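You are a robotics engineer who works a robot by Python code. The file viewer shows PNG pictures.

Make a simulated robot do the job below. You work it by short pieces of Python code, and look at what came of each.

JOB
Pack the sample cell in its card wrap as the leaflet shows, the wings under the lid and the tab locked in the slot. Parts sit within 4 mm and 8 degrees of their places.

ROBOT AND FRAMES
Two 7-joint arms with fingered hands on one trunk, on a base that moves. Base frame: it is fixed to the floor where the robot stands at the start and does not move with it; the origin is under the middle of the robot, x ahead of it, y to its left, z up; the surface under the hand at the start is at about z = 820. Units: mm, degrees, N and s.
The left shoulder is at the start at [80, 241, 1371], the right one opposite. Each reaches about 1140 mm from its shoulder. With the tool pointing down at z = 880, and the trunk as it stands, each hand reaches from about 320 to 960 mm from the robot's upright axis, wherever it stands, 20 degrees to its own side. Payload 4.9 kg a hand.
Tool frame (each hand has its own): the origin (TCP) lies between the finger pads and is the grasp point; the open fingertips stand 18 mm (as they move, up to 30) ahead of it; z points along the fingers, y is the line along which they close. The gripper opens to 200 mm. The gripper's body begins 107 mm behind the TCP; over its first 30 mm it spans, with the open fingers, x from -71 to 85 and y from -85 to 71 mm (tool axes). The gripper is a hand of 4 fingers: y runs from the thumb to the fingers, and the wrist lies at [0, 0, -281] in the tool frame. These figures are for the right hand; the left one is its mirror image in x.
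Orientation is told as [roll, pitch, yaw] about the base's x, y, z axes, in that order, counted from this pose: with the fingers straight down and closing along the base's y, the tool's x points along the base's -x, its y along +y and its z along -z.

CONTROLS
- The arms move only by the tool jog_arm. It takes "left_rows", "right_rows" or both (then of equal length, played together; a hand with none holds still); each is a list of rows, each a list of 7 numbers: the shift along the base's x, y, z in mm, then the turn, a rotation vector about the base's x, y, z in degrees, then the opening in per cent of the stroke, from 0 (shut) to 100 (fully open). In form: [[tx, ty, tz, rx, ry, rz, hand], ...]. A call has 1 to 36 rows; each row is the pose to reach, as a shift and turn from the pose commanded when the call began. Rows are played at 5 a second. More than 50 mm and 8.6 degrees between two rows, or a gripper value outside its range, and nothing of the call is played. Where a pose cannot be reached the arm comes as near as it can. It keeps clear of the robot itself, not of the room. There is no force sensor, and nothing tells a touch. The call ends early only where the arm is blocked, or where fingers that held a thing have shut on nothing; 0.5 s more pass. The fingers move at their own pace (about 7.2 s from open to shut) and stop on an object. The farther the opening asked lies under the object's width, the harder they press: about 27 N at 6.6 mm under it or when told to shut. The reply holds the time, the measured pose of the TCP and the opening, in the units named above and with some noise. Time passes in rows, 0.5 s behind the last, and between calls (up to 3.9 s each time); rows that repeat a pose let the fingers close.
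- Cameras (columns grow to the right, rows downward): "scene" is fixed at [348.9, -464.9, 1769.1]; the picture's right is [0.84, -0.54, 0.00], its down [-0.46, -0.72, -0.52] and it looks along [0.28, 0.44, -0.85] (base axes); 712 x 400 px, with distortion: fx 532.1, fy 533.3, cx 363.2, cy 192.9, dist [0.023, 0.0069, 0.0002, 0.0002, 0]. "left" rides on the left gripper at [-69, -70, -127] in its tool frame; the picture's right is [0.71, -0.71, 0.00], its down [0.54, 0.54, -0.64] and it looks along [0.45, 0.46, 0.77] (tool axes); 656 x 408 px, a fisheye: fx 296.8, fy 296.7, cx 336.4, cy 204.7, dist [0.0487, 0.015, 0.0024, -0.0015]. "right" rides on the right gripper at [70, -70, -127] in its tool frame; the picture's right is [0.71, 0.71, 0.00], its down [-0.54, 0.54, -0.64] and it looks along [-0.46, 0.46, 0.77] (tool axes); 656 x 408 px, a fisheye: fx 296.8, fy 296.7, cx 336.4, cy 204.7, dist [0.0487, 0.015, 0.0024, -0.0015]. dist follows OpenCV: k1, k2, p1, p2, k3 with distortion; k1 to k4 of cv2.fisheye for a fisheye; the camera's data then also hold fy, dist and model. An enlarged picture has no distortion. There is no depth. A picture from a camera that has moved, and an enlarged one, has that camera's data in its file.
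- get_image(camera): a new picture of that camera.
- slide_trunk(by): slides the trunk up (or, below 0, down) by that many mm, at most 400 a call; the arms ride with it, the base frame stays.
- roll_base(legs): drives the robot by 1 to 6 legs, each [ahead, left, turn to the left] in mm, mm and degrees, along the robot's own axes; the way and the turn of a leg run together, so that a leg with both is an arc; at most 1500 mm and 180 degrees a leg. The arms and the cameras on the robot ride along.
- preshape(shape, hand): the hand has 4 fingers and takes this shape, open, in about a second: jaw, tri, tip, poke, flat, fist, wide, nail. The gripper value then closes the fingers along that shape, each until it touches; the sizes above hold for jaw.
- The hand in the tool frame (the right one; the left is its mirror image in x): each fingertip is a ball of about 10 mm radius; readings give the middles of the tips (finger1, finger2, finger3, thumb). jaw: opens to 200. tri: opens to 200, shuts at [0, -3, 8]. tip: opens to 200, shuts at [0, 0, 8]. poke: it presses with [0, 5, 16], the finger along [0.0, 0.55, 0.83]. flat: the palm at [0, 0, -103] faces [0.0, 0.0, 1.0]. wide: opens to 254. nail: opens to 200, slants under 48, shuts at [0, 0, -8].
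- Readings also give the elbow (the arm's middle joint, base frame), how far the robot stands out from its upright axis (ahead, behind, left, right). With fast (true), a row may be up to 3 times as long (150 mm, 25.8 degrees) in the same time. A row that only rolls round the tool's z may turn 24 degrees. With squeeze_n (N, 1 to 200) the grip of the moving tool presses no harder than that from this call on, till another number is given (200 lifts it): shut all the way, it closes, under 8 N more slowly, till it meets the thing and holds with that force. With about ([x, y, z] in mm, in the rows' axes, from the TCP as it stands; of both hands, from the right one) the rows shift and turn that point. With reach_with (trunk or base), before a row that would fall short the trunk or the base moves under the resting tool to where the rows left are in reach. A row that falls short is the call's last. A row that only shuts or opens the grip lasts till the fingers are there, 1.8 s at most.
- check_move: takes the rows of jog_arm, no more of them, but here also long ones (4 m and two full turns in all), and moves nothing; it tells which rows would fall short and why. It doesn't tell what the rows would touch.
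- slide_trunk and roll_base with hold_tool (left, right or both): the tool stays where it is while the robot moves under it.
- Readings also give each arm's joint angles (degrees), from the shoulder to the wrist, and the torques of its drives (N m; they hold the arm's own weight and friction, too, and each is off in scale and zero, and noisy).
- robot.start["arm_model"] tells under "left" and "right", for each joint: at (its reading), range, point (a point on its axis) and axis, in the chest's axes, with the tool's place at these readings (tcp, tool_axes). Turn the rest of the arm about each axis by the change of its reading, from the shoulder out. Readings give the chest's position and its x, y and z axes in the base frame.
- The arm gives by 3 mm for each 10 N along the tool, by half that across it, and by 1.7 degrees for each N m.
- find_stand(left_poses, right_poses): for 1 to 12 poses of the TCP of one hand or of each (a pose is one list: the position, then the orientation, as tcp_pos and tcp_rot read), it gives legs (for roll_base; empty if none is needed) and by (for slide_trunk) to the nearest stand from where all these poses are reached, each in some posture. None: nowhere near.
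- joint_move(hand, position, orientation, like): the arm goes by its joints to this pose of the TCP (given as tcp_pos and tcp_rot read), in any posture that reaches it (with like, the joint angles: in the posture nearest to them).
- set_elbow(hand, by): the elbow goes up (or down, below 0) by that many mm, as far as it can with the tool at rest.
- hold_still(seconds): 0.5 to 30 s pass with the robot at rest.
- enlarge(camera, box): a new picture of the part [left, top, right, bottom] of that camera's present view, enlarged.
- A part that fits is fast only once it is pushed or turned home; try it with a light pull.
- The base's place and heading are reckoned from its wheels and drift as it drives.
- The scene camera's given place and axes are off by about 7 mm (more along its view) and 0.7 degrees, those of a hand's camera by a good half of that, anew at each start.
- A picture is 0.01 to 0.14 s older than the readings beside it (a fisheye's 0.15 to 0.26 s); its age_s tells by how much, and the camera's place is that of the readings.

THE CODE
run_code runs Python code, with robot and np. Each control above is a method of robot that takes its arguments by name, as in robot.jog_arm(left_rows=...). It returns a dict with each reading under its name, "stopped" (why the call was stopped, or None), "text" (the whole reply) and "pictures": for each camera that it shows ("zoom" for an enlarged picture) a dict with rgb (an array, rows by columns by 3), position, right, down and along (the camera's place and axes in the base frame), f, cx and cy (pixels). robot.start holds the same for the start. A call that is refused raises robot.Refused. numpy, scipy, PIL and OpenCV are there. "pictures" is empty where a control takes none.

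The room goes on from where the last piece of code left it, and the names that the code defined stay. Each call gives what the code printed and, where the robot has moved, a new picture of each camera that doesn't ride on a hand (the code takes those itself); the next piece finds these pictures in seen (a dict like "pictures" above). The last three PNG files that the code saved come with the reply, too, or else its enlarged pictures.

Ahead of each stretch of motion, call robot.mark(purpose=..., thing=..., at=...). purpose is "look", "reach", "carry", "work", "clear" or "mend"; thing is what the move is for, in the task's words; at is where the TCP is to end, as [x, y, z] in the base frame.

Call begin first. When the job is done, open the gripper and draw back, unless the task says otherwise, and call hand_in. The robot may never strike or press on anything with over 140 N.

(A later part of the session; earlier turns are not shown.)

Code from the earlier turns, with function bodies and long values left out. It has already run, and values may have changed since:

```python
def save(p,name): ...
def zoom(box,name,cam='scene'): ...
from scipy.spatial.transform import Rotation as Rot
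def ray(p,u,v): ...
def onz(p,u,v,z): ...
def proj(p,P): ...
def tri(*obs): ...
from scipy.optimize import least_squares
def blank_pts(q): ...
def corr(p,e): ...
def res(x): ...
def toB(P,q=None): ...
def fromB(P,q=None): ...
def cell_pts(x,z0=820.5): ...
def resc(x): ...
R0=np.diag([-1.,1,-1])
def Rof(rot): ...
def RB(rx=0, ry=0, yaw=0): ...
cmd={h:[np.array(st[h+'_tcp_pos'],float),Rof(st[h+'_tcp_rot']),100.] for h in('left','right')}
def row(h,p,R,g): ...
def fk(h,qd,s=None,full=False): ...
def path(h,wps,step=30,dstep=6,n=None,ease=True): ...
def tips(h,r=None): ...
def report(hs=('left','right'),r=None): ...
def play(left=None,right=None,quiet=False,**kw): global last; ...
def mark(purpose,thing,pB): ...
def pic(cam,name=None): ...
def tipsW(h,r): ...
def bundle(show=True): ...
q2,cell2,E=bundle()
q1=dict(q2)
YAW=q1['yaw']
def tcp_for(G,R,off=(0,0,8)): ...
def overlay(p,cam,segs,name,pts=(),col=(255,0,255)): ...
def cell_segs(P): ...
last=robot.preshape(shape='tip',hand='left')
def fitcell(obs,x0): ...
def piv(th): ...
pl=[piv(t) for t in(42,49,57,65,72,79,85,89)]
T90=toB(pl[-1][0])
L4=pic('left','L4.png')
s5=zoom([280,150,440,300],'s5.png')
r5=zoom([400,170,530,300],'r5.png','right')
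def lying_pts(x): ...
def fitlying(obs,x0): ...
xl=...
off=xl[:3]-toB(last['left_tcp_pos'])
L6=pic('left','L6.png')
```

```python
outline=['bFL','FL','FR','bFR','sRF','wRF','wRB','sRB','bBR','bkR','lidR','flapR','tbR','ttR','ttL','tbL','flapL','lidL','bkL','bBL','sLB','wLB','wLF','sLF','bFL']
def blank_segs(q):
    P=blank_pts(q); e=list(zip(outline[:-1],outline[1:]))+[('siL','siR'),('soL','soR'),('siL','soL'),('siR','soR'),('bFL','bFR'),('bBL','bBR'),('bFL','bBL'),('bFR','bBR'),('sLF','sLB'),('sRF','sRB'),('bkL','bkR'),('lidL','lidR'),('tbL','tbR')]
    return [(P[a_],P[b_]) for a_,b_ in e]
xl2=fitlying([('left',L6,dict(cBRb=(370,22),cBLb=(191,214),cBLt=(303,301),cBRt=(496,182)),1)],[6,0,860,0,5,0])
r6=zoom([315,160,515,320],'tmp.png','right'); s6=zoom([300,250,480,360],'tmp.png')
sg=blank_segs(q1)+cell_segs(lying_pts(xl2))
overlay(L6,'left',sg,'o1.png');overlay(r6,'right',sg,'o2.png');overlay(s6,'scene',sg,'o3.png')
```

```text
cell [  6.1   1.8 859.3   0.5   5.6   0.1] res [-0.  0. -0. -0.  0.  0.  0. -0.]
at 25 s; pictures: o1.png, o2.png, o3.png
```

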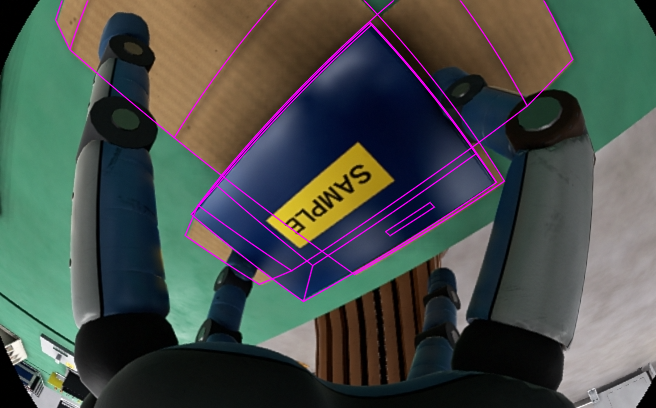

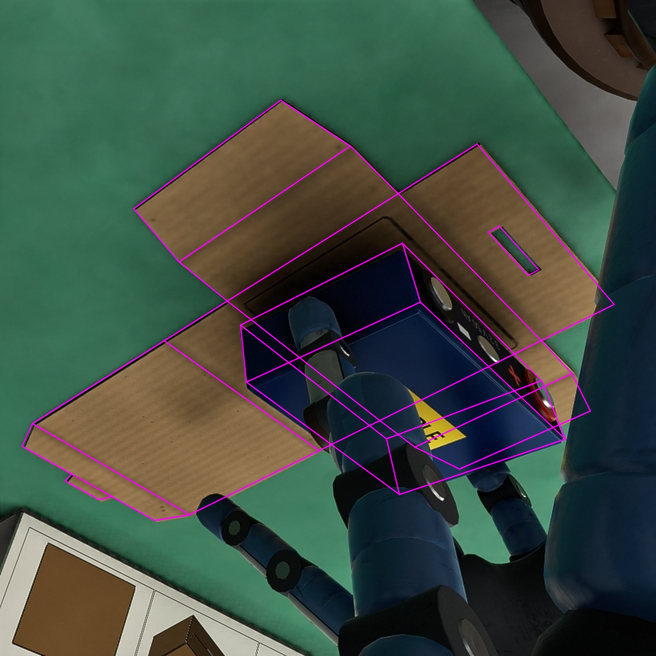

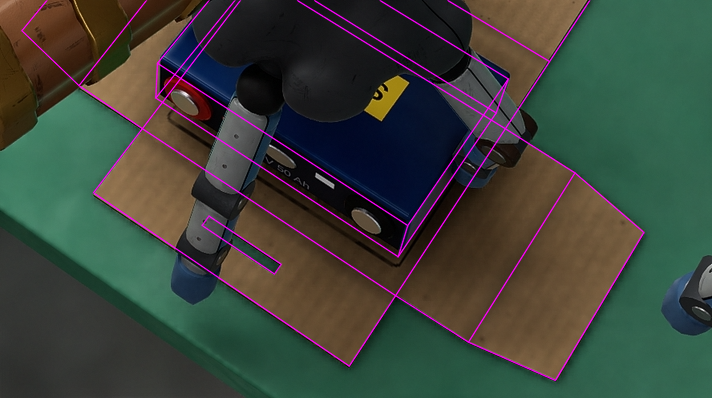

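```python
pl=path('left',[([8.7,-1.4,858.5],None,0)],n=4)
pl+=[(fromB([7.4,-1.4,855.5]),pl[-1][1],0),(fromB([6.2,-1.4,852.5]),pl[-1][1],0)]
play(left=pl)
mark('reach','right wing',[0,-160,830])
last=robot.preshape(shape='nail',hand='right'); report()
play(right=path('right',[([-25,-290,930],RB(),24)],n=10))
L6=pic('left','L6.png'); R6=pic('right','R6.png')
```

```text
left B [  6.   -0.3 854.3] err [-0.2  1.1  1.8] rot [0.1, -4.2, 23.4] w 140.5 
  tips [[-127.6, -0.6, 1.6], [-1.3, 81.5, 8.3], [121.7, 0.4, 4.5], [0.0, -80.3, 8.3]] 
  q [-85.0, 69.4, 98.5, 90.0, -70.1, -77.8, 105.5] tq [-0.58, 30.23, -18.17, 1.82, 0.11, 0.33, 0.43] elbow [-398.2  147.4 1207. ]
left B [  6.2  -0.5 854.3] err [0.  0.9 1.8] rot [0.1, -4.1, 23.4] w 140.5 
  tips [[-127.6, -0.6, 1.6], [0.2, 81.0, 8.1], [121.7, 0.4, 4.5], [0.0, -80.3, 8.3]] 
  q [-84.9, 69.4, 98.5, 89.9, -70.2, -77.8, 105.5] tq [-1.6, 29.48, -18.3, 3.17, 0.2, 0.58, 0.4] elbow [-398.2  147.4 1207. ]
right B [ -51.1 -308.4 1021.4] err [-1.1  1.6  1.4] rot [0.1, -0.2, 23.5] w 199.7 
  tips [[145.3, 0.4, -12.1], [0.1, 109.0, 8.1], [-144.8, 0.6, -11.6], [-0.1, -109.8, 8.2]] 
  q [68.0, 79.6, -88.7, 100.5, 79.7, -93.0, -81.4] tq [0.4, 26.9, 14.54, 2.47, -0.22, -0.37, -0.16] elbow [-466.1 -324.4 1293. ]
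right B [ -26.9 -287.9  932.5] err [-1.9  2.1  2.5] rot [0.1, -0.1, 23.5] w 61.8 
  tips [[145.9, 0.1, -12.8], [-0.4, 36.7, -3.2], [-145.6, 0.4, -14.5], [-0.2, -43.8, 4.4]] 
  q [64.6, 73.7, -94.0, 96.6, 73.1, -87.9, -80.7] tq [0.69, 26.45, 14.46, 3.78, -0.19, -0.24, -0.24] elbow [-442.6 -310.4 1244.3]
at 31 s; pictures: scene, L6.png, R6.png
```

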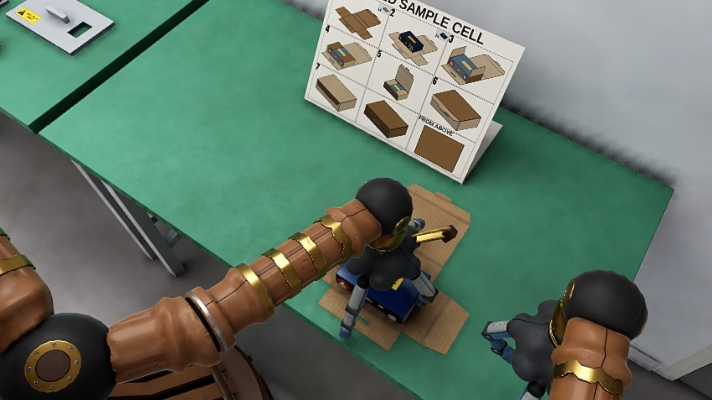

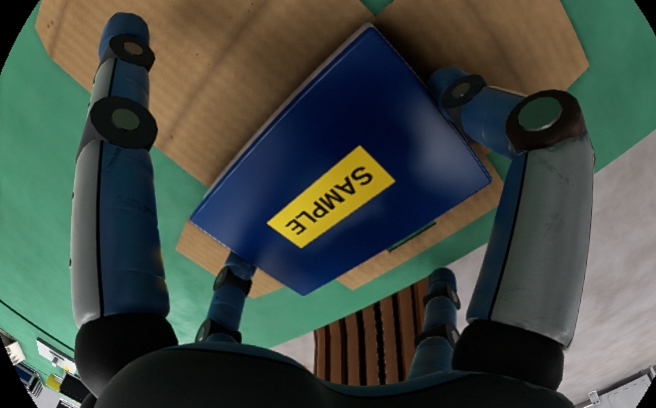

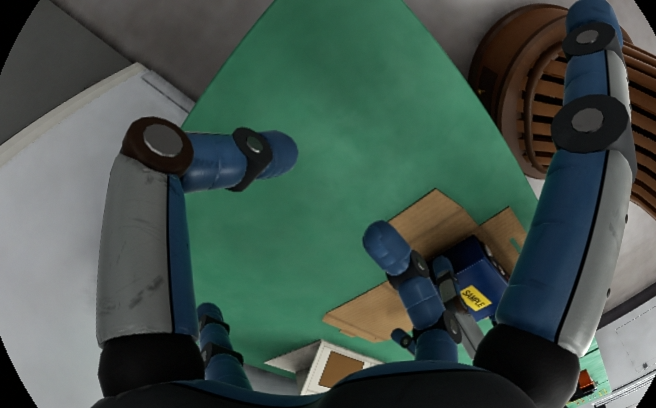

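```python
xl3=fitlying([('left',L6,dict(cBRb=(371,22),cBLb=(188,218),cBLt=(304,296),cBRt=(492,180)),1)],[3,0,840,0,0,0])
n1=zoom([215,105,335,205],'n1.png','right'); n2=zoom([325,190,445,290],'n2.png','right'); n3=zoom([470,305,590,400],'n3.png')
r=robot.check_move(right_rows=[[0,0,0,0,0,0,24]]); print(r['text'])
```

```text
cell [  4.8  -0.2 840.1   0.4   0.3  -0. ] res [-0.2  0.9 -0.3 -0.3 -0.6 -0.   1.  -0.7]
every row is in reach
right fingertips at the last pose, as now bent (base frame): [[540.0, -483.0, 944.0], [660.0, -393.0, 940.0], [808.0, -366.0, 946.0], [688.0, -458.0, 937.0]]
at 31 s; pictures: scene, n1.png, n2.png, n3.png
```

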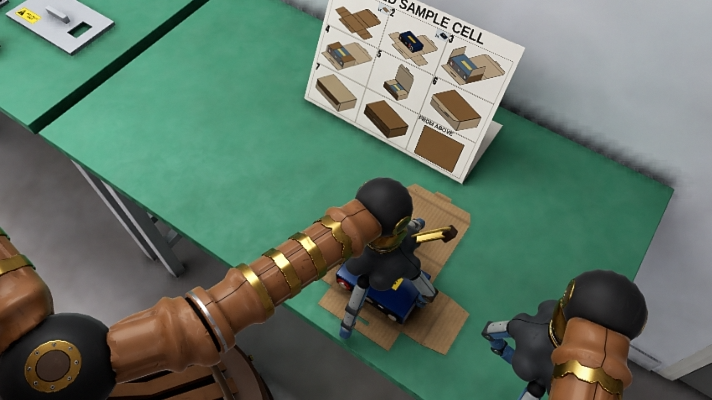

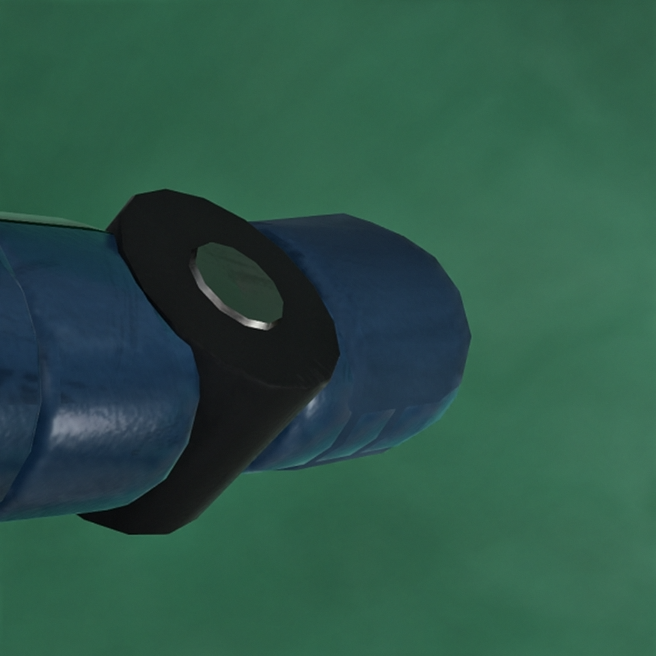

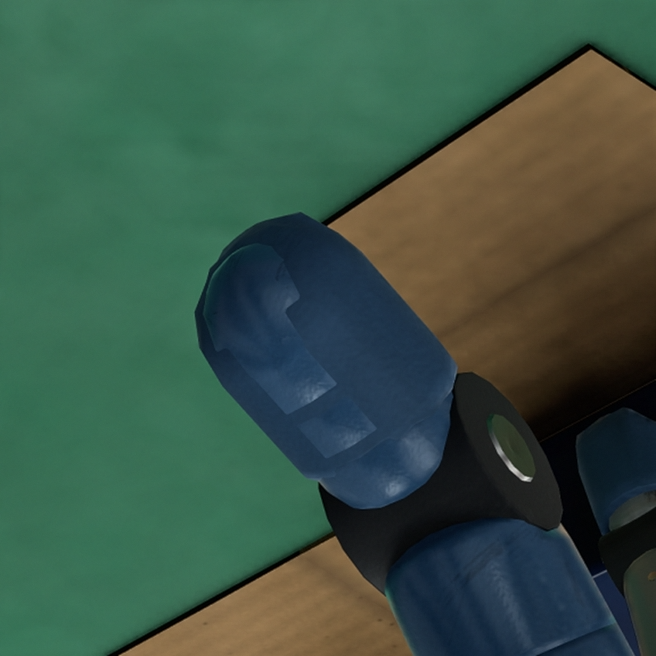

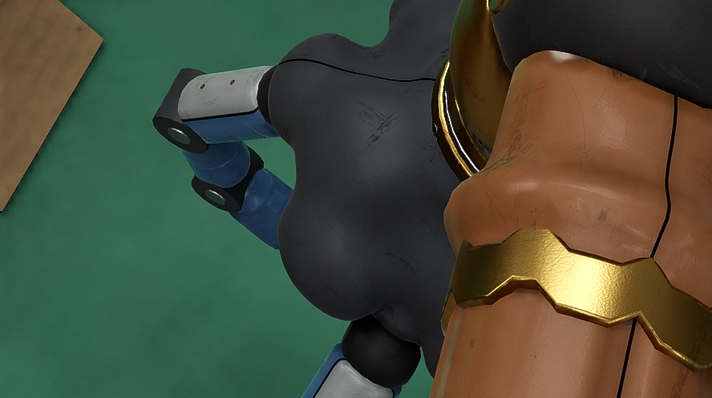

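```python
from scipy.ndimage import map_coordinates
def profile(p,cam,Pa,Pb,offs,n=30):
    pc=corr(p,E[cam]); out=[]
    for o in offs:
        uv=proj(pc,[fromB(x+o) for x in np.linspace(Pa,Pb,n)])
        out.append([map_coordinates(p['rgb'][...,c].astype(float),[uv[:,1],uv[:,0]],order=1).mean() for c in range(3)])
    return np.array(out)
zs=np.arange(-5,3.1,.25)
pr=profile(n2,'right',np.array([-40,-163.4,821.4]),np.array([-15,-163.4,821.4]),[[0,0,z] for z in zs])
for z,v in zip(zs,pr): print(z,v)
r6=zoom([425,215,515,305],'tmp.png','right'); s6=zoom([355,265,475,333],'tmp.png'); l6=zoom([320,0,430,70],'tmp.png','left')
sg=blank_segs(q1)+cell_segs(lying_pts(xl3))
def bright(p,g=.6):
    p=dict(p); p['rgb']=(255*(np.asarray(p['rgb'])/255.)**g).astype(np.uint8); return p
overlay(bright(l6),'left',sg,'o1.png');overlay(bright(r6),'right',sg,'o2.png');overlay(bright(s6),'scene',sg,'o3.png')
```

```text
-5.0 [28.7 63.8 47.1]
-4.75 [25.6 57.8 42.3]
-4.5 [25.6 53.8 40. ]
-4.25 [22.1 44.2 32.9]
-4.0 [ 9.5 23.7 15.7]
-3.75 [1.1 7.1 2.7]
-3.5 [1.8 3.5 1. ]
-3.25 [4.1 3.8 1.9]
-3.0 [4.7 3.3 1.3]
-2.75 [4.5 1.8 0.3]
-2.5 [10.1  4.3  1. ]
-2.25 [45.  33.2 19. ]
-2.0 [96.9 79.1 56.4]
-1.75 [124.6 102.4  73.8]
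-1.5 [125.6 101.3  69.6]
-1.25 [124.1  99.1  66.3]
-1.0 [124.6  99.5  66.4]
-0.75 [124.9  99.7  66.4]
-0.5 [125.3  99.8  66.5]
-0.25 [125.6 100.   66.7]
0.0 [126.  100.3  66.8]
0.25 [126.3 100.5  66.9]
0.5 [126.6 100.8  67. ]
0.75 [126.6 100.7  67. ]
1.0 [127. 101.  67.]
1.25 [127.3 101.1  67.3]
1.5 [127.4 101.1  67.4]
1.75 [127.5 101.1  67.3]
2.0 [127.8 101.3  67.4]
2.25 [127.9 101.4  67.4]
2.5 [128.  101.5  67.3]
2.75 [128.  101.7  67.3]
3.0 [127.7 101.4  67.2]
at 31 s; pictures: o1.png, o2.png, o3.png
```

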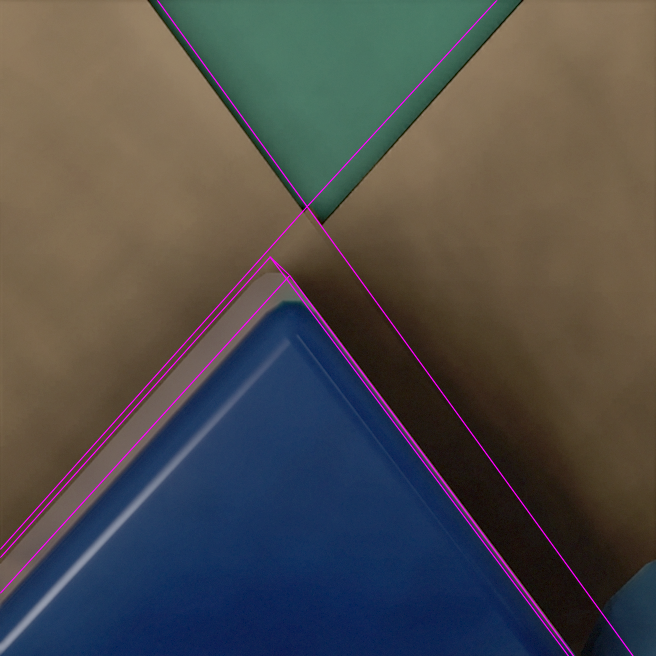

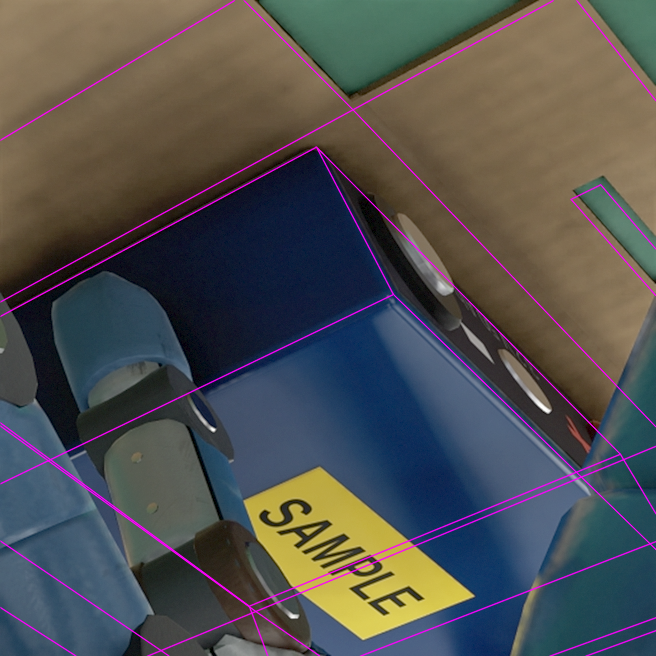

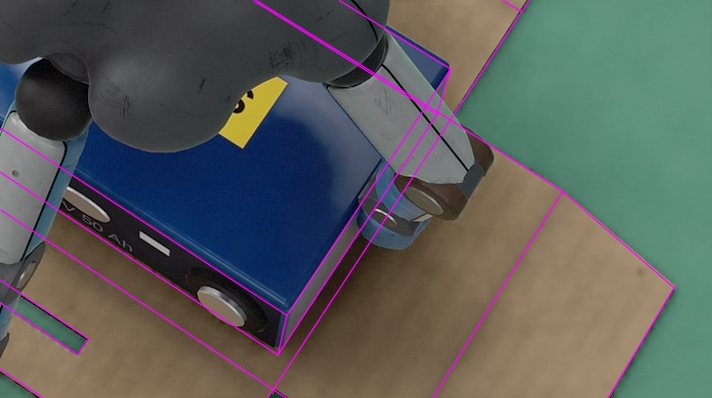

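```python
def pB(p,cam,u,v,z=821.4): return toB(onz(corr(p,E[cam]),u,v,z))
print('bBR',pB(l6,'left',322,223),'side back edge',pB(l6,'left',523,0),'lid right edge',pB(l6,'left',149,0))
print('cell bottom back edge',pB(l6,'left',250,285,822),pB(l6,'left',5,560,822))
print('right: bFR',pB(r6,'right',352,100),'cell',pB(r6,'right',317,148),'pole',pB(r6,'right',426,251,840))
print('scene: bFR',pB(s6,'scene',270,393),'cell',pB(s6,'scene',278,353),'wRB',pB(s6,'scene',673,287),'pole',pB(s6,'scene',220,308,840))
save(bright(l6),'o1.png')
```

```text
bBR [ 51.4 -77.8 821.4] side back edge [ 51.5 -98.6 821.4] lid right edge [ 72.7 -77.1 821.4]
cell bottom back edge [ 52.4 -70.4 822. ] [ 52.3 -38.5 822. ]
right: bFR [-54.4 -80.  821.4] cell [-43.2 -72.5 821.4] pole [-48.5 -54.2 840. ]
scene: bFR [-54.8 -77.5 821.4] cell [-42.8 -72.9 821.4] wRB [  44.7 -163.3  821.4] pole [-46.8 -53.1 840. ]
at 31 s; pictures: o1.png
```

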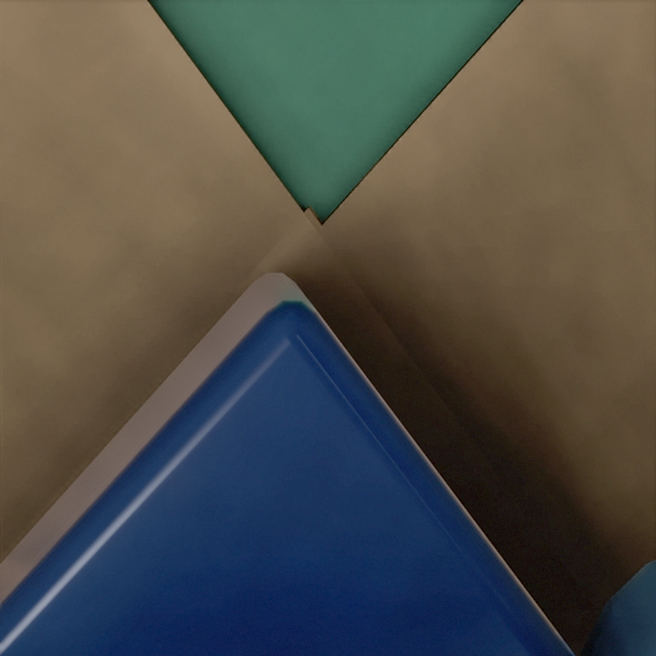

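```python
Rl=cmd['left'][1]
mark('carry','sample cell',[3.2,-1.2,852.5])
play(left=[(fromB(p),Rl,0) for p in([6.2,-1.3,857],[5.5,-1.2,861],[3.8,-1.2,861],[3.3,-1.2,857],[3.2,-1.2,852.5])])
l6=zoom([320,0,430,70],'tmp.png','left'); save(bright(l6),'o1.png'); s6=zoom([355,265,475,333],'tmp.png'); L6=pic('left')
sg=blank_segs(q1)+cell_segs(lying_pts(np.array([2,0,840,0,0,0.])))
overlay(bright(l6),'left',sg,'o1.png');overlay(bright(s6),'scene',sg,'o3.png');overlay(L6,'left',sg,'o2.png');report(['right'])
```

```text
left B [  2.3  -0.9 853.6] err [-0.9  0.3  1.1] rot [0.1, -4.1, 23.2] w 140.5 
  tips [[-127.6, -0.6, 1.6], [0.2, 81.0, 8.1], [121.7, 0.4, 4.5], [0.0, -80.3, 8.3]] 
  q [-85.5, 69.5, 98.7, 90.4, -70.2, -77.8, 105.5] tq [-1.22, 30.07, -18.03, 2.74, -0.28, 0.42, 0.57] elbow [-400.7  149.4 1209.2]
right B [ -27.  -288.1  932.7] err [-2.   1.9  2.7] rot [0.1, -0.2, 23.5] w 47.9 
  tips [[145.9, 0.1, -12.8], [0.2, 33.2, -9.1], [-146.2, -0.2, -13.1], [0.6, -34.1, -7.6]] 
  q [64.7, 73.7, -94.0, 96.6, 73.1, -87.9, -80.7] tq [0.21, 26.07, 13.81, 3.38, -0.26, -0.28, -0.22] elbow [-442.  -313.5 1241.7]
at 32 s; pictures: scene, o1.png, o3.png, o2.png
```

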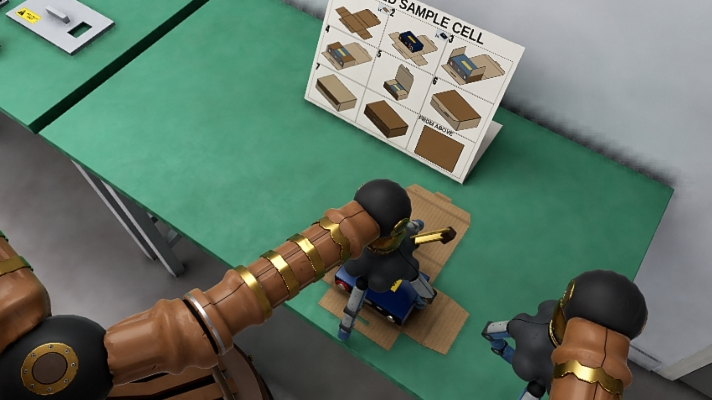

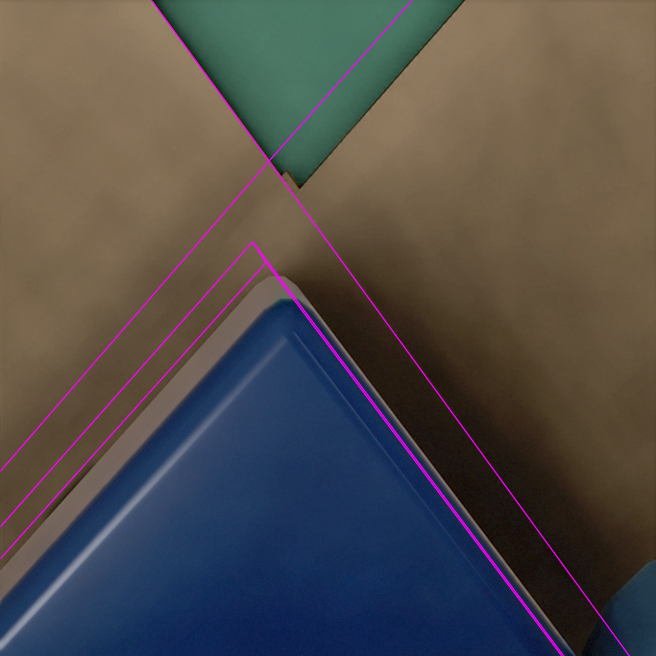

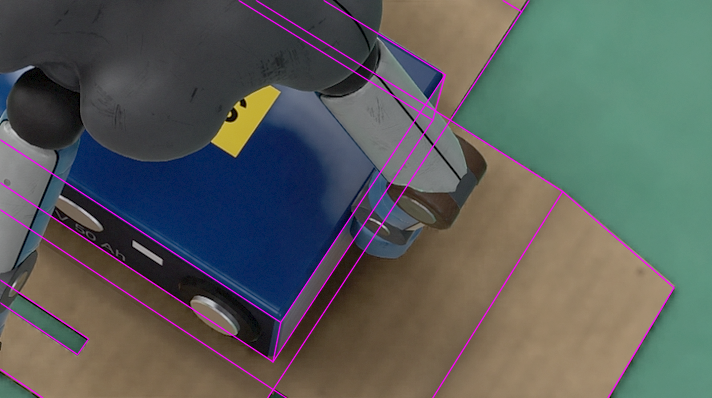

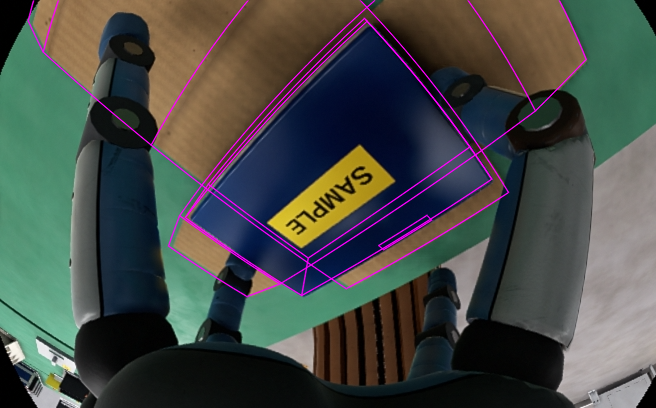

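```python
print('base corner',pB(l6,'left',287,172),'cell back',pB(l6,'left',250,292,822))
n1=zoom([110,90,350,230],'tmp.png','right'); n2=zoom([325,190,475,350],'tmp.png','right'); n3=zoom([470,305,590,400],'n3.png')
overlay(bright(n1),'right',[],'n1.png',tipsW('right',last)[[3]]);overlay(bright(n2),'right',[],'n2.png',tipsW('right',last)[[1]]); save(bright(n3),'n3.png')
```

```text
base corner [ 51.6 -78.2 821.4] cell back [ 47.4 -70.4 822. ]
at 32 s; pictures: n1.png, n2.png, n3.png
```

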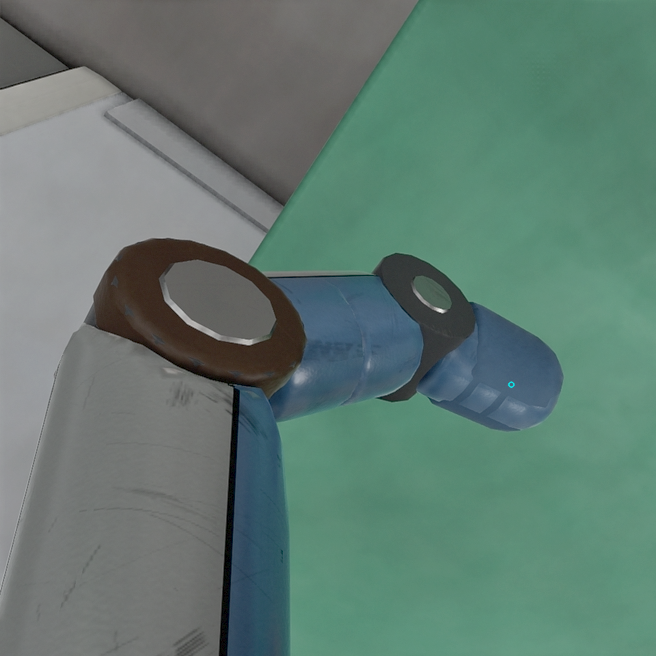

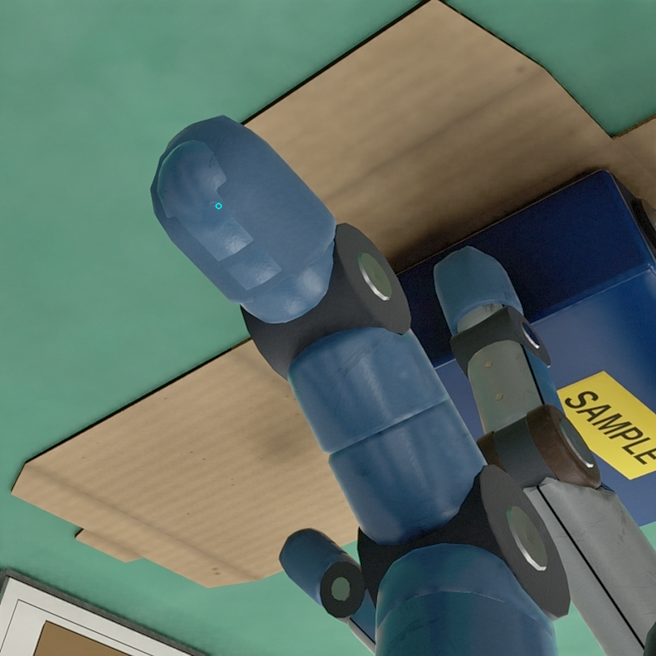

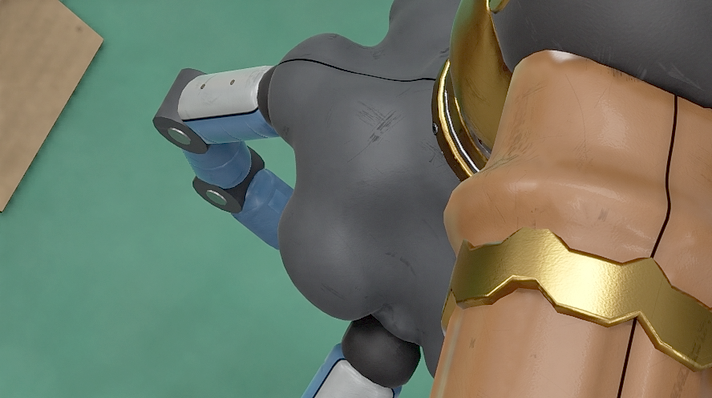

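```python
mark('clear','sample cell',[3,10,905])
last=robot.preshape(shape='nail',hand='left'); cmd['left'][2]=100; report(['left'])
if last['left_width']>170:
    play(left=path('left',[([3,0,885],RB(0,-2),100),([3,30,905],RB(),85)],n=6))
    mark('reach','wings',[0,157,830])
    RL,RR=RB(-10),RB(10); offL,offR=(0,20,-8),(0,-20,-8)
    play(left=path('left',[([0,130,895],RB(-7),20),(tcp_for([-1,178,848],RL,offL),RL,10)],n=22),right=path('right',[(tcp_for([-1,-180,846],RR,offR),RR,10)],n=22))
    print(tips('left'),tips('right'))
    L7=pic('left','L7.png'); R7=pic('right','R7.png'); s7=zoom([280,200,520,380],'s7.png')
```

```text
left B [  3.6  -1.6 851.9] err [ 0.4 -0.4 -0.6] rot [0.1, -4.0, 23.2] w 189.1 
  tips [[-140.0, 0.0, -7.8], [0.2, 107.8, 9.4], [145.8, 0.2, -11.7], [0.0, -108.7, 7.4]] 
  q [-85.2, 69.4, 98.8, 90.1, -70.1, -77.8, 105.6] tq [-2.51, 27.28, -14.75, 2.1, -0.12, 0.35, 0.57] elbow [-399.2  151.1 1208.2]
left B [  2.7  30.3 904.3] err [-0.3  0.3 -0.7] rot [-0.2, -0.2, 23.3] w 174.8 
  tips [[-145.8, -0.2, -12.1], [0.5, 95.8, 8.1], [145.5, -0.3, -12.1], [0.0, -96.1, 9.2]] 
  q [-84.6, 73.6, 97.9, 97.2, -72.3, -84.1, 98.6] tq [-0.21, 26.81, -16.59, 0.62, -0.14, 0.17, 0.52] elbow [-398.5  137.7 1238.7]
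left B [ -1.3 157.9 844.9] err [-0.3  0.9  1.3] rot [-9.8, -0.1, 23.3] w 21.4 
  tips [[-140.3, 0.2, -8.3], [0.3, 14.6, -11.5], [145.4, -0.6, -12.1], [1.0, -17.9, -9.7]] 
  q [-86.4, 68.6, 110.4, 116.4, -51.7, -84.6, 76.5] tq [-0.46, 20.65, -13.35, 2.48, 0.24, -0.04, 0.56] elbow [-408.5  160.2 1193.1]
right B [  -2.2 -158.1  843.5] err [-1.2  0.8  1.9] rot [9.7, -0.3, 23.4] w 19.9 
  tips [[143.1, 0.2, -10.9], [-0.1, 19.9, -8.2], [-140.5, 0.3, -8.0], [0.1, -19.9, -8.0]] 
  q [59.9, 64.3, -97.8, 96.5, 72.6, -82.9, -75.2] tq [-0.18, 23.55, 13.24, 5.6, 0.02, -0.2, -0.16] elbow [-413.5 -275.9 1171.4]
[[ 139.   159.1  853.3]
 [  -1.6  174.2  853.7]
 [-146.8  159.8  856.7]
 [  -2.4  141.9  857.5]] [[-145.4 -159.6  853.5]
 [  -2.2 -139.9  854.9]
 [ 138.2 -159.3  852.2]
 [  -2.4 -179.1  848. ]]
at 40 s; pictures: scene, L7.png, R7.png, s7.png
```

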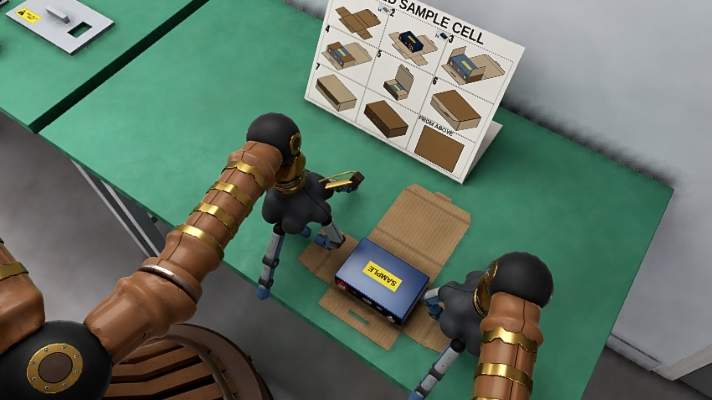

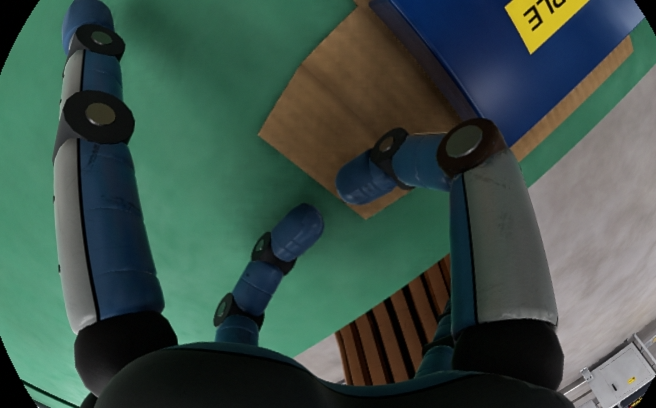

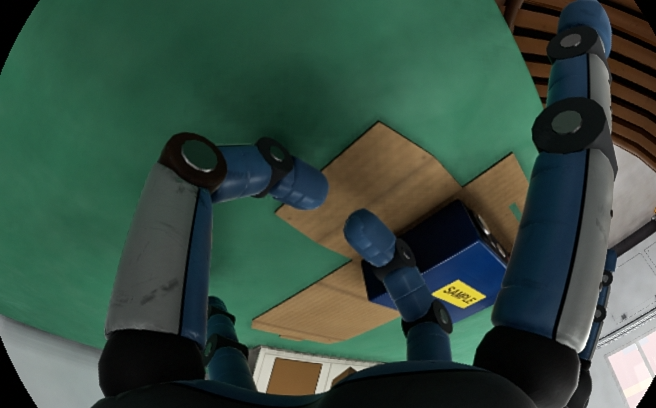

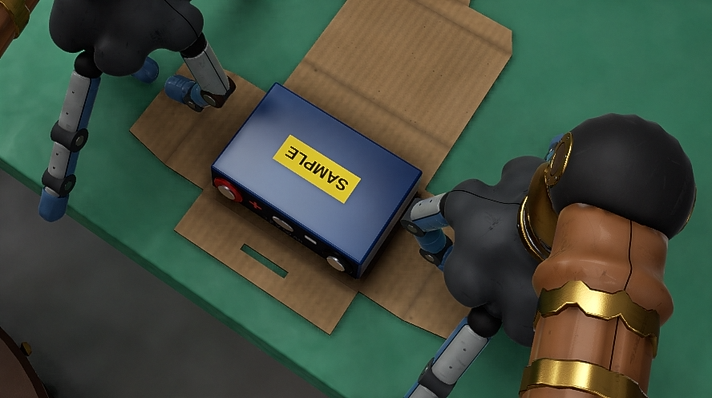

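```python
def toolpt(p,h,u,v,x=0,r=None):
    r=r or last; A=Rof(r[h+'_tcp_rot']).as_matrix()@R0; o,d=ray(corr(p,E[h]),u,v); o=A.T@(o-r[h+'_tcp_pos']); d=A.T@d; return o+d*(x-o[0])/d[0]
print('PIP',toolpt(R7,'right',200,155,13),'DIP',toolpt(R7,'right',277,153,11),'edge of PIP disc',toolpt(R7,'right',163,150,12))
print('right wing',pB(R7,'right',378,123),pB(R7,'right',276,212),pB(R7,'right',462,188),pB(R7,'right',513,153),pB(R7,'right',351,262))
print('left wing',pB(L7,'left',258,134),pB(L7,'left',366,219),pB(L7,'left',300,66),pB(L7,'left',359,7))
overlay(s7,'scene',blank_segs(q1)+cell_segs(lying_pts(np.array([1.2,0,840,0,0,0.]))),'o3.png',list(tipsW('left',last))+list(tipsW('right',last)))
```

```text
PIP [ 13.  -70.1 -50.1] DIP [ 11.  -44.9 -16.8] edge of PIP disc [ 12.  -79.7 -56.8]
right wing [ -43.8 -163.8  821.4] [  44.1 -163.6  821.4] [-52.7 -78.2 821.4] [-95.8 -77.4 821.4] [ 56.7 -76.7 821.4]
left wing [ 42.4 163.2 821.4] [-46.5 162.6 821.4] [ 50.  120.5 821.4] [ 49.9  78.6 821.4]
at 40 s; pictures: o3.png
```

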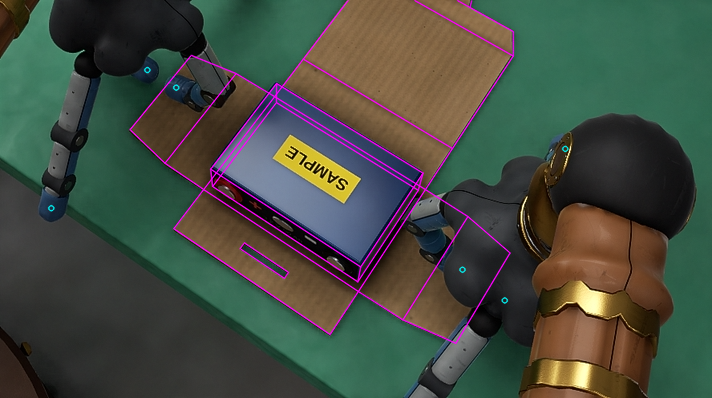

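```python
RL,RR=RB(-4),RB(4)
play(left=path('left',[(tcp_for([-1,179,827.5],RL,offL),RL,10)],n=6),right=path('right',[(tcp_for([0,-180,827],RR,offR),RR,10)],n=6))
print(tips('left'),tips('right'))
l8=zoom([230,140,410,280],'l8.png','left'); r8=zoom([240,120,420,270],'r8.png','right')
```

```text
left B [ -0.6 160.5 822.5] err [0.4 2.  1.6] rot [-3.8, -0.2, 23.3] w 20.9 
  tips [[-140.3, 0.2, -8.3], [-0.1, 18.2, -9.4], [144.3, 0.2, -10.7], [-0.2, -20.7, -8.1]] 
  q [-86.9, 67.1, 109.8, 111.8, -57.0, -81.9, 81.6] tq [-0.42, 20.17, -13.45, 2.67, -0.06, 0.1, 0.47] elbow [-411.5  164.7 1184.7]
right B [  -0.7 -156.6  822.9] err [-0.7  2.9  2.5] rot [4.1, -0.3, 23.7] w 19.9 
  tips [[143.1, 0.2, -10.9], [-0.1, 19.9, -8.2], [-145.4, -0.2, -13.0], [-0.1, -18.6, -8.2]] 
  q [58.7, 64.1, -100.6, 97.5, 66.3, -82.1, -71.3] tq [0.17, 23.8, 12.59, 5.44, 0.0, -0.32, -0.14] elbow [-404.4 -275.1 1170.3]
[[ 139.6  160.8  831.3]
 [  -0.5  179.3  830.7]
 [-145.   161.8  832.7]
 [  -0.5  140.4  832. ]] [[-143.9 -157.8  833. ]
 [  -0.7 -137.3  832.5]
 [ 144.6 -157.1  836.6]
 [  -0.6 -175.7  829.7]]
at 41 s; pictures: scene, l8.png, r8.png
```

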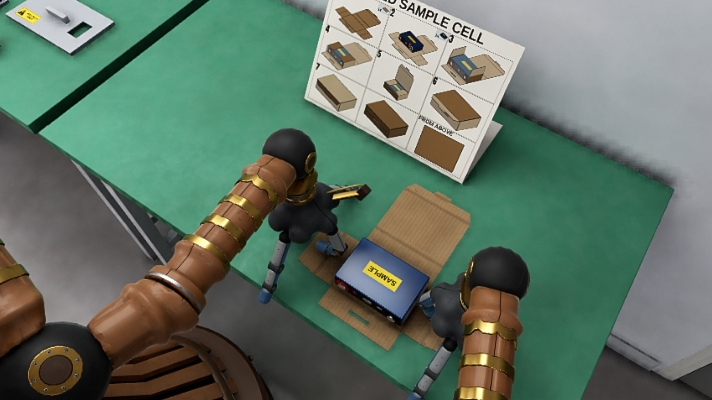

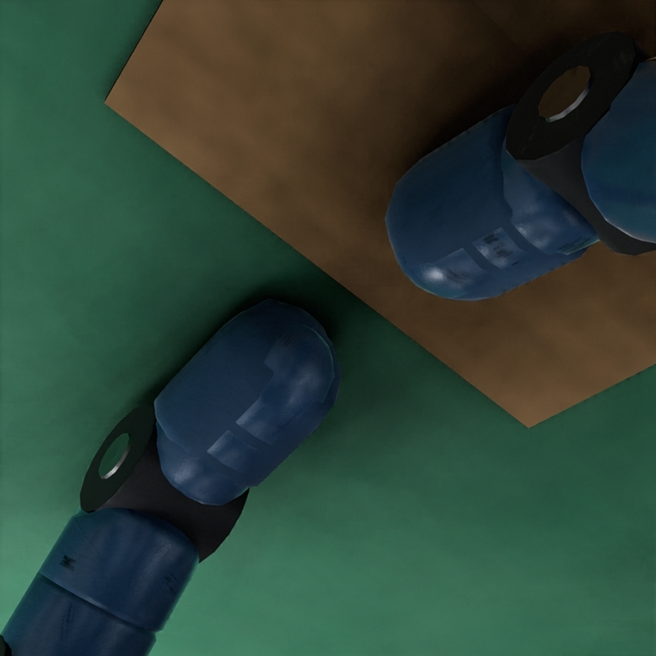

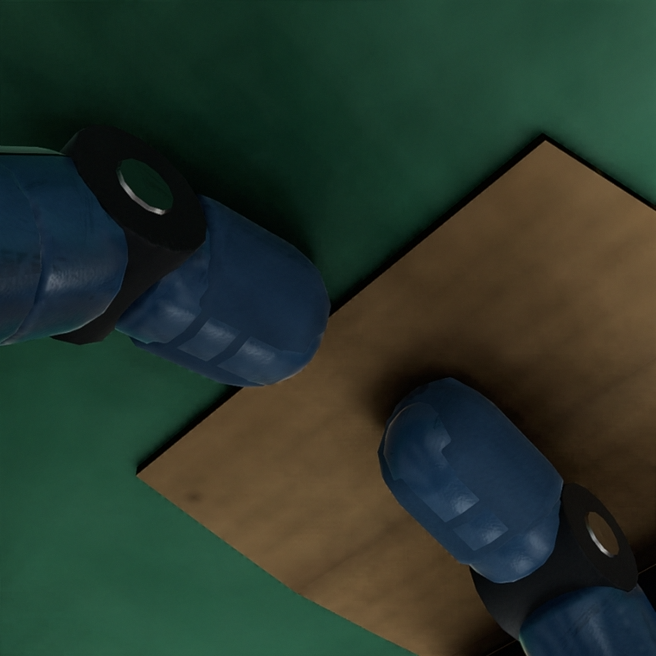

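```python
RL,RR=RB(-6),RB(6)
mark('work','wings',[0,146,821])
play(left=path('left',[(tcp_for([-1,177,826.7],RL,offL),RL,10),(tcp_for([-1,165,826.7],RL,offL),RL,10)],n=7),right=path('right',[(tcp_for([0,-178,826],RR,offR),RR,10),(tcp_for([0,-167,826],RR,offR),RR,10)],n=7))
print(tips('left'),tips('right'))
l8=zoom([230,80,410,280],'l8.png','left'); r8=zoom([220,120,420,270],'r8.png','right'); s7=zoom([280,200,520,380],'s7.png')
```

```text
left B [ -0.2 148.9 824.5] err [0.8 4.6 3.7] rot [-5.3, -0.4, 23.5] w 21.5 
  tips [[-146.5, -0.5, -13.9], [-0.3, 22.5, -8.0], [144.3, 0.2, -10.7], [-0.2, -20.7, -8.1]] 
  q [-86.7, 67.5, 109.8, 111.4, -56.0, -81.7, 81.8] tq [-3.18, 22.32, -12.47, -1.46, 1.81, -0.2, 0.49] elbow [-409.4  160.3 1186.3]
right B [  -0.9 -148.1  824.3] err [-0.9 -1.8  4.2] rot [5.6, 0.0, 23.4] w 20.8 
  tips [[143.1, 0.2, -10.9], [-0.1, 19.9, -8.2], [-145.4, -0.2, -13.0], [0.8, -22.9, -5.8]] 
  q [58.5, 63.6, -99.9, 97.4, 67.5, -82.6, -71.3] tq [-3.06, 17.57, 9.27, 8.13, 2.02, 0.2, -0.13] elbow [-401.9 -273.3 1165.6]
[[ 146.2  149.8  839.4]
 [   0.   172.   830.4]
 [-144.6  150.   834.1]
 [  -0.1  129.   834.5]] [[-144.  -148.8  835.2]
 [  -0.8 -129.1  834.4]
 [ 144.5 -149.7  837.2]
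 [  -1.8 -171.5  827.8]]
at 43 s; pictures: scene, l8.png, r8.png, s7.png
```

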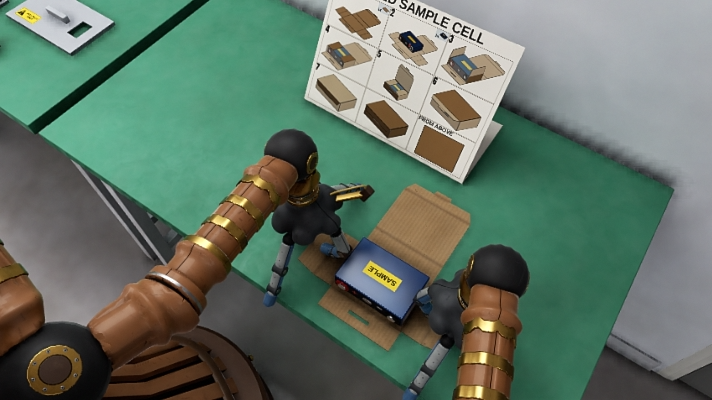

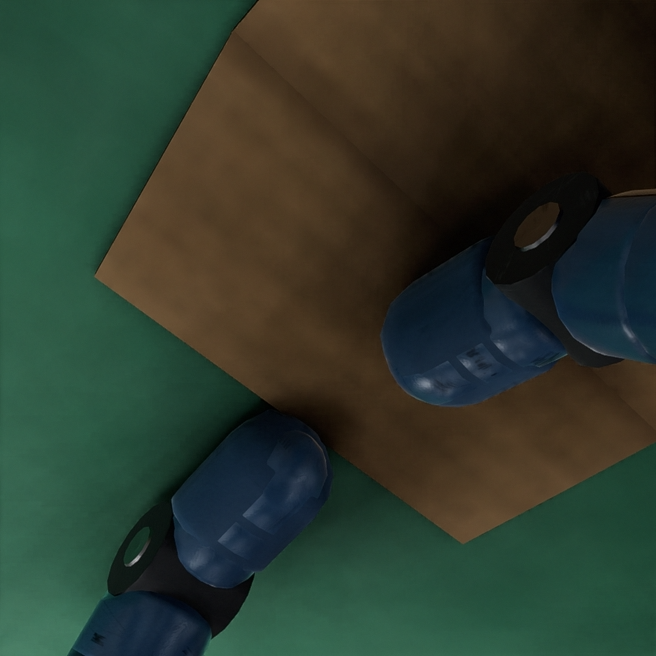

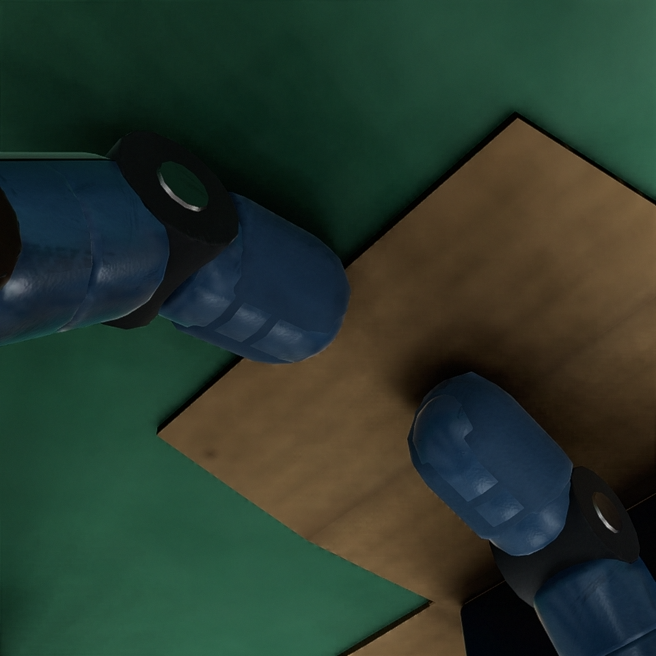

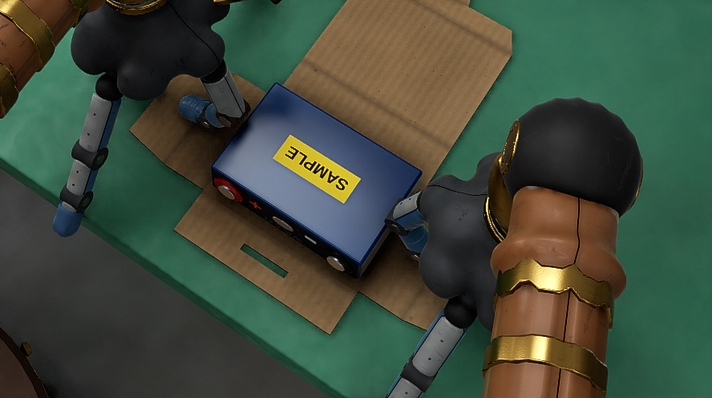

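```python
def both(pts,**kw):
    # pts: (|Y| left, |Y| right, z, lean) of the outer fingertip
    l=[(fromB(tcp_for([-1,a_,z],RB(-t),offL)),RB(-t),10) for a_,b_,z,t in pts]; r_=[(fromB(tcp_for([0,-b_,z],RB(t),offR)),RB(t),10) for a_,b_,z,t in pts]
    play(left=l,right=r_,**kw); print(tips('left')[[1,3]],tips('right')[[3,1]])
both([(165,166.5,829,6),(165,166,832,6),(164.7,165.6,835,6),(164.3,165.2,838,6),(163.7,164.6,841,6),(163,164,844,6)])
l8=zoom([230,40,430,280],'l8.png','left'); r8=zoom([220,100,480,290],'r8.png','right'); s7=zoom([280,200,520,380],'s7.png')
```

```text
left B [ -0.6 147.6 838.4] err [0.4 5.3 0.3] rot [-5.4, -0.3, 23.5] w 21.7 
  tips [[-146.5, -0.5, -13.9], [-0.4, 22.2, -6.7], [144.3, 0.2, -10.7], [-0.2, -20.7, -8.1]] 
  q [-86.8, 68.4, 108.8, 112.6, -56.9, -82.8, 81.4] tq [-3.79, 26.26, -17.33, -1.59, 3.04, -0.63, 0.6] elbow [-409.8  161.2 1195.9]
right B [  -2.1 -146.4  842.3] err [-2.1 -3.1  4.2] rot [5.6, 0.0, 23.3] w 21.2 
  tips [[143.1, 0.2, -10.9], [-0.1, 19.9, -8.2], [-145.4, -0.2, -13.0], [0.4, -18.0, -11.2]] 
  q [58.7, 64.4, -98.9, 99.1, 68.3, -84.0, -70.3] tq [-4.63, 16.7, 10.25, 9.11, 2.64, 0.78, -0.2] elbow [-403.1 -273.6 1169.8]
[[ -0.2 170.3 843. ]
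 [ -0.4 127.8 848.4]] [[  -2.5 -165.4  851.7]
 [  -1.9 -127.4  852.4]]
at 46 s; pictures: scene, l8.png, r8.png, s7.png
```

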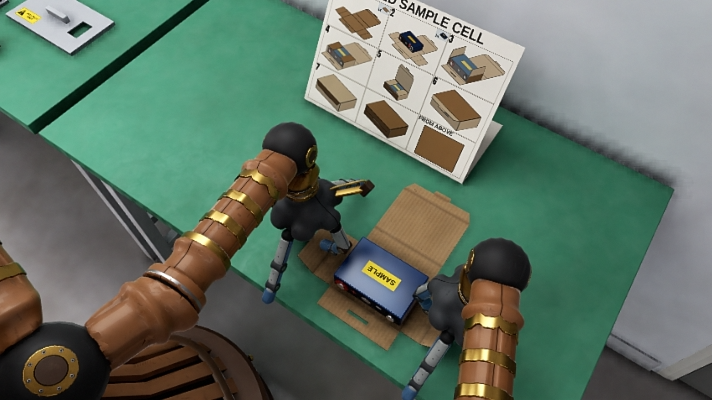

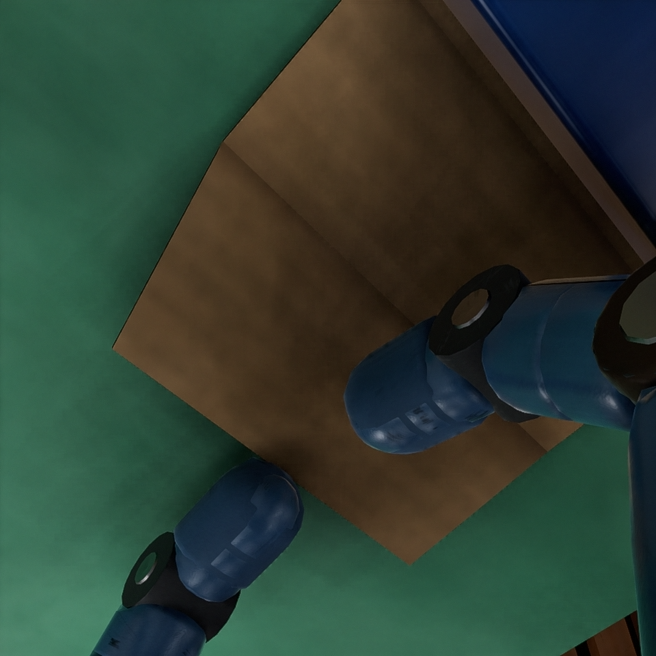

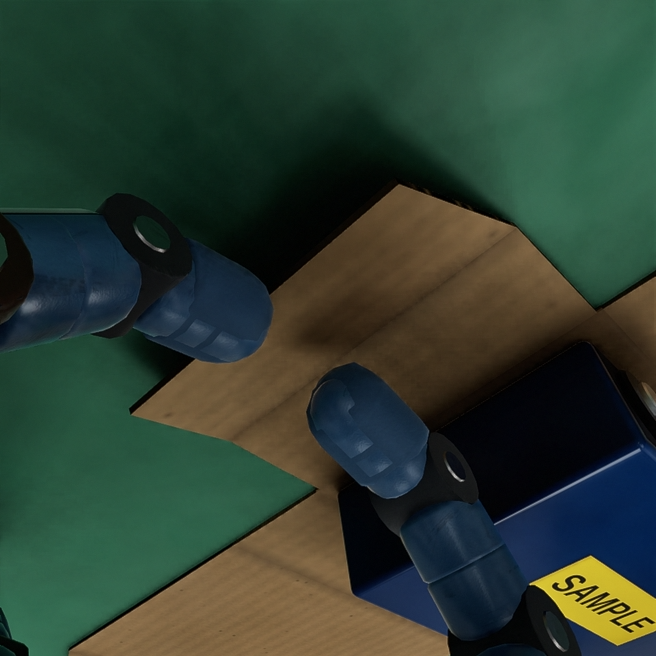

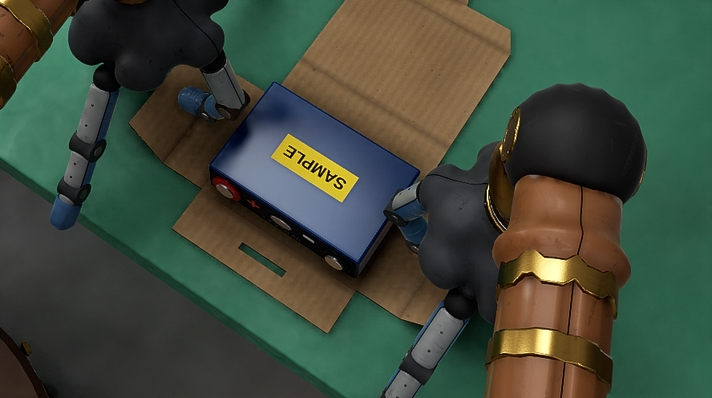

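```python
qc=dict(q1); qc['Ds']=103.8; qc['tp']=7.6
def fitblank(obs,free,q=None,show=True):
    q=dict(q or qc)
    def mk(x):
        z=dict(q); z.update(zip(free,x)); return z
    def res(x):
        P=blank_pts(mk(x)); r=[]
        for cam,p,d,sg in obs: r+=list((proj(corr(p,E[cam]),[P[k] for k in d])-np.array(list(d.values()))).ravel()/sg)
        return np.array(r)
    s=least_squares(res,[q[k] for k in free]); z=mk(s.x)
    if show: print({k:round(float(z[k]),1) for k in free if k not in('cx','cy','yaw')},'centre',toB([z['cx'],z['cy'],0])[:2],'yaw',round(z['yaw']-YAW,1),'res',s.fun)
    return z
fitblank([('right',r8,dict(wRF=(399,183),wRB=(131,412),sRF=(515,227),sRB=(229,440),bFR=(601,308),bBR=(313,487)),2)],['cx','cy','yaw','asR','awR'])
fitblank([('left',l8,dict(wLB=(114,347),wLF=(411,565),sLB=(222,143),sLF=(548,451)),2),('scene',s7,dict(FL=(173,229),FR=(329,332),bFR=(357,291),wLF=(129,122),wLB=(None),flapR=(511,29),lidR=(511,57)) and dict(FL=(173,229),FR=(329,332),bFR=(357,291),wLF=(129,122),flapR=(511,29),lidR=(511,57)),1.5)],['cx','cy','yaw','asL','awL'])
```

```text
{'asR': 1.5, 'awR': 22.1} centre [-1.5  0.1] yaw -0.3 res [ 0.5 -0.4 -1.4  0.5  0.2 -0.1 -0.4 -0.5 -0.6  0.6  1.9  0.6]
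{'asL': 4.6, 'awL': 13.7} centre [-1.  -0.3] yaw 0.4 res [-1.2  1.  -0.6  0.   0.4 -0.2 -0.6 -0.3  0.1  0.9  0.9  2.2  0.9  0.6
  0.1  1.3  0.1  1.2  0.2 -1.2]
at 46 s; pictures: none, as the robot has not moved
```

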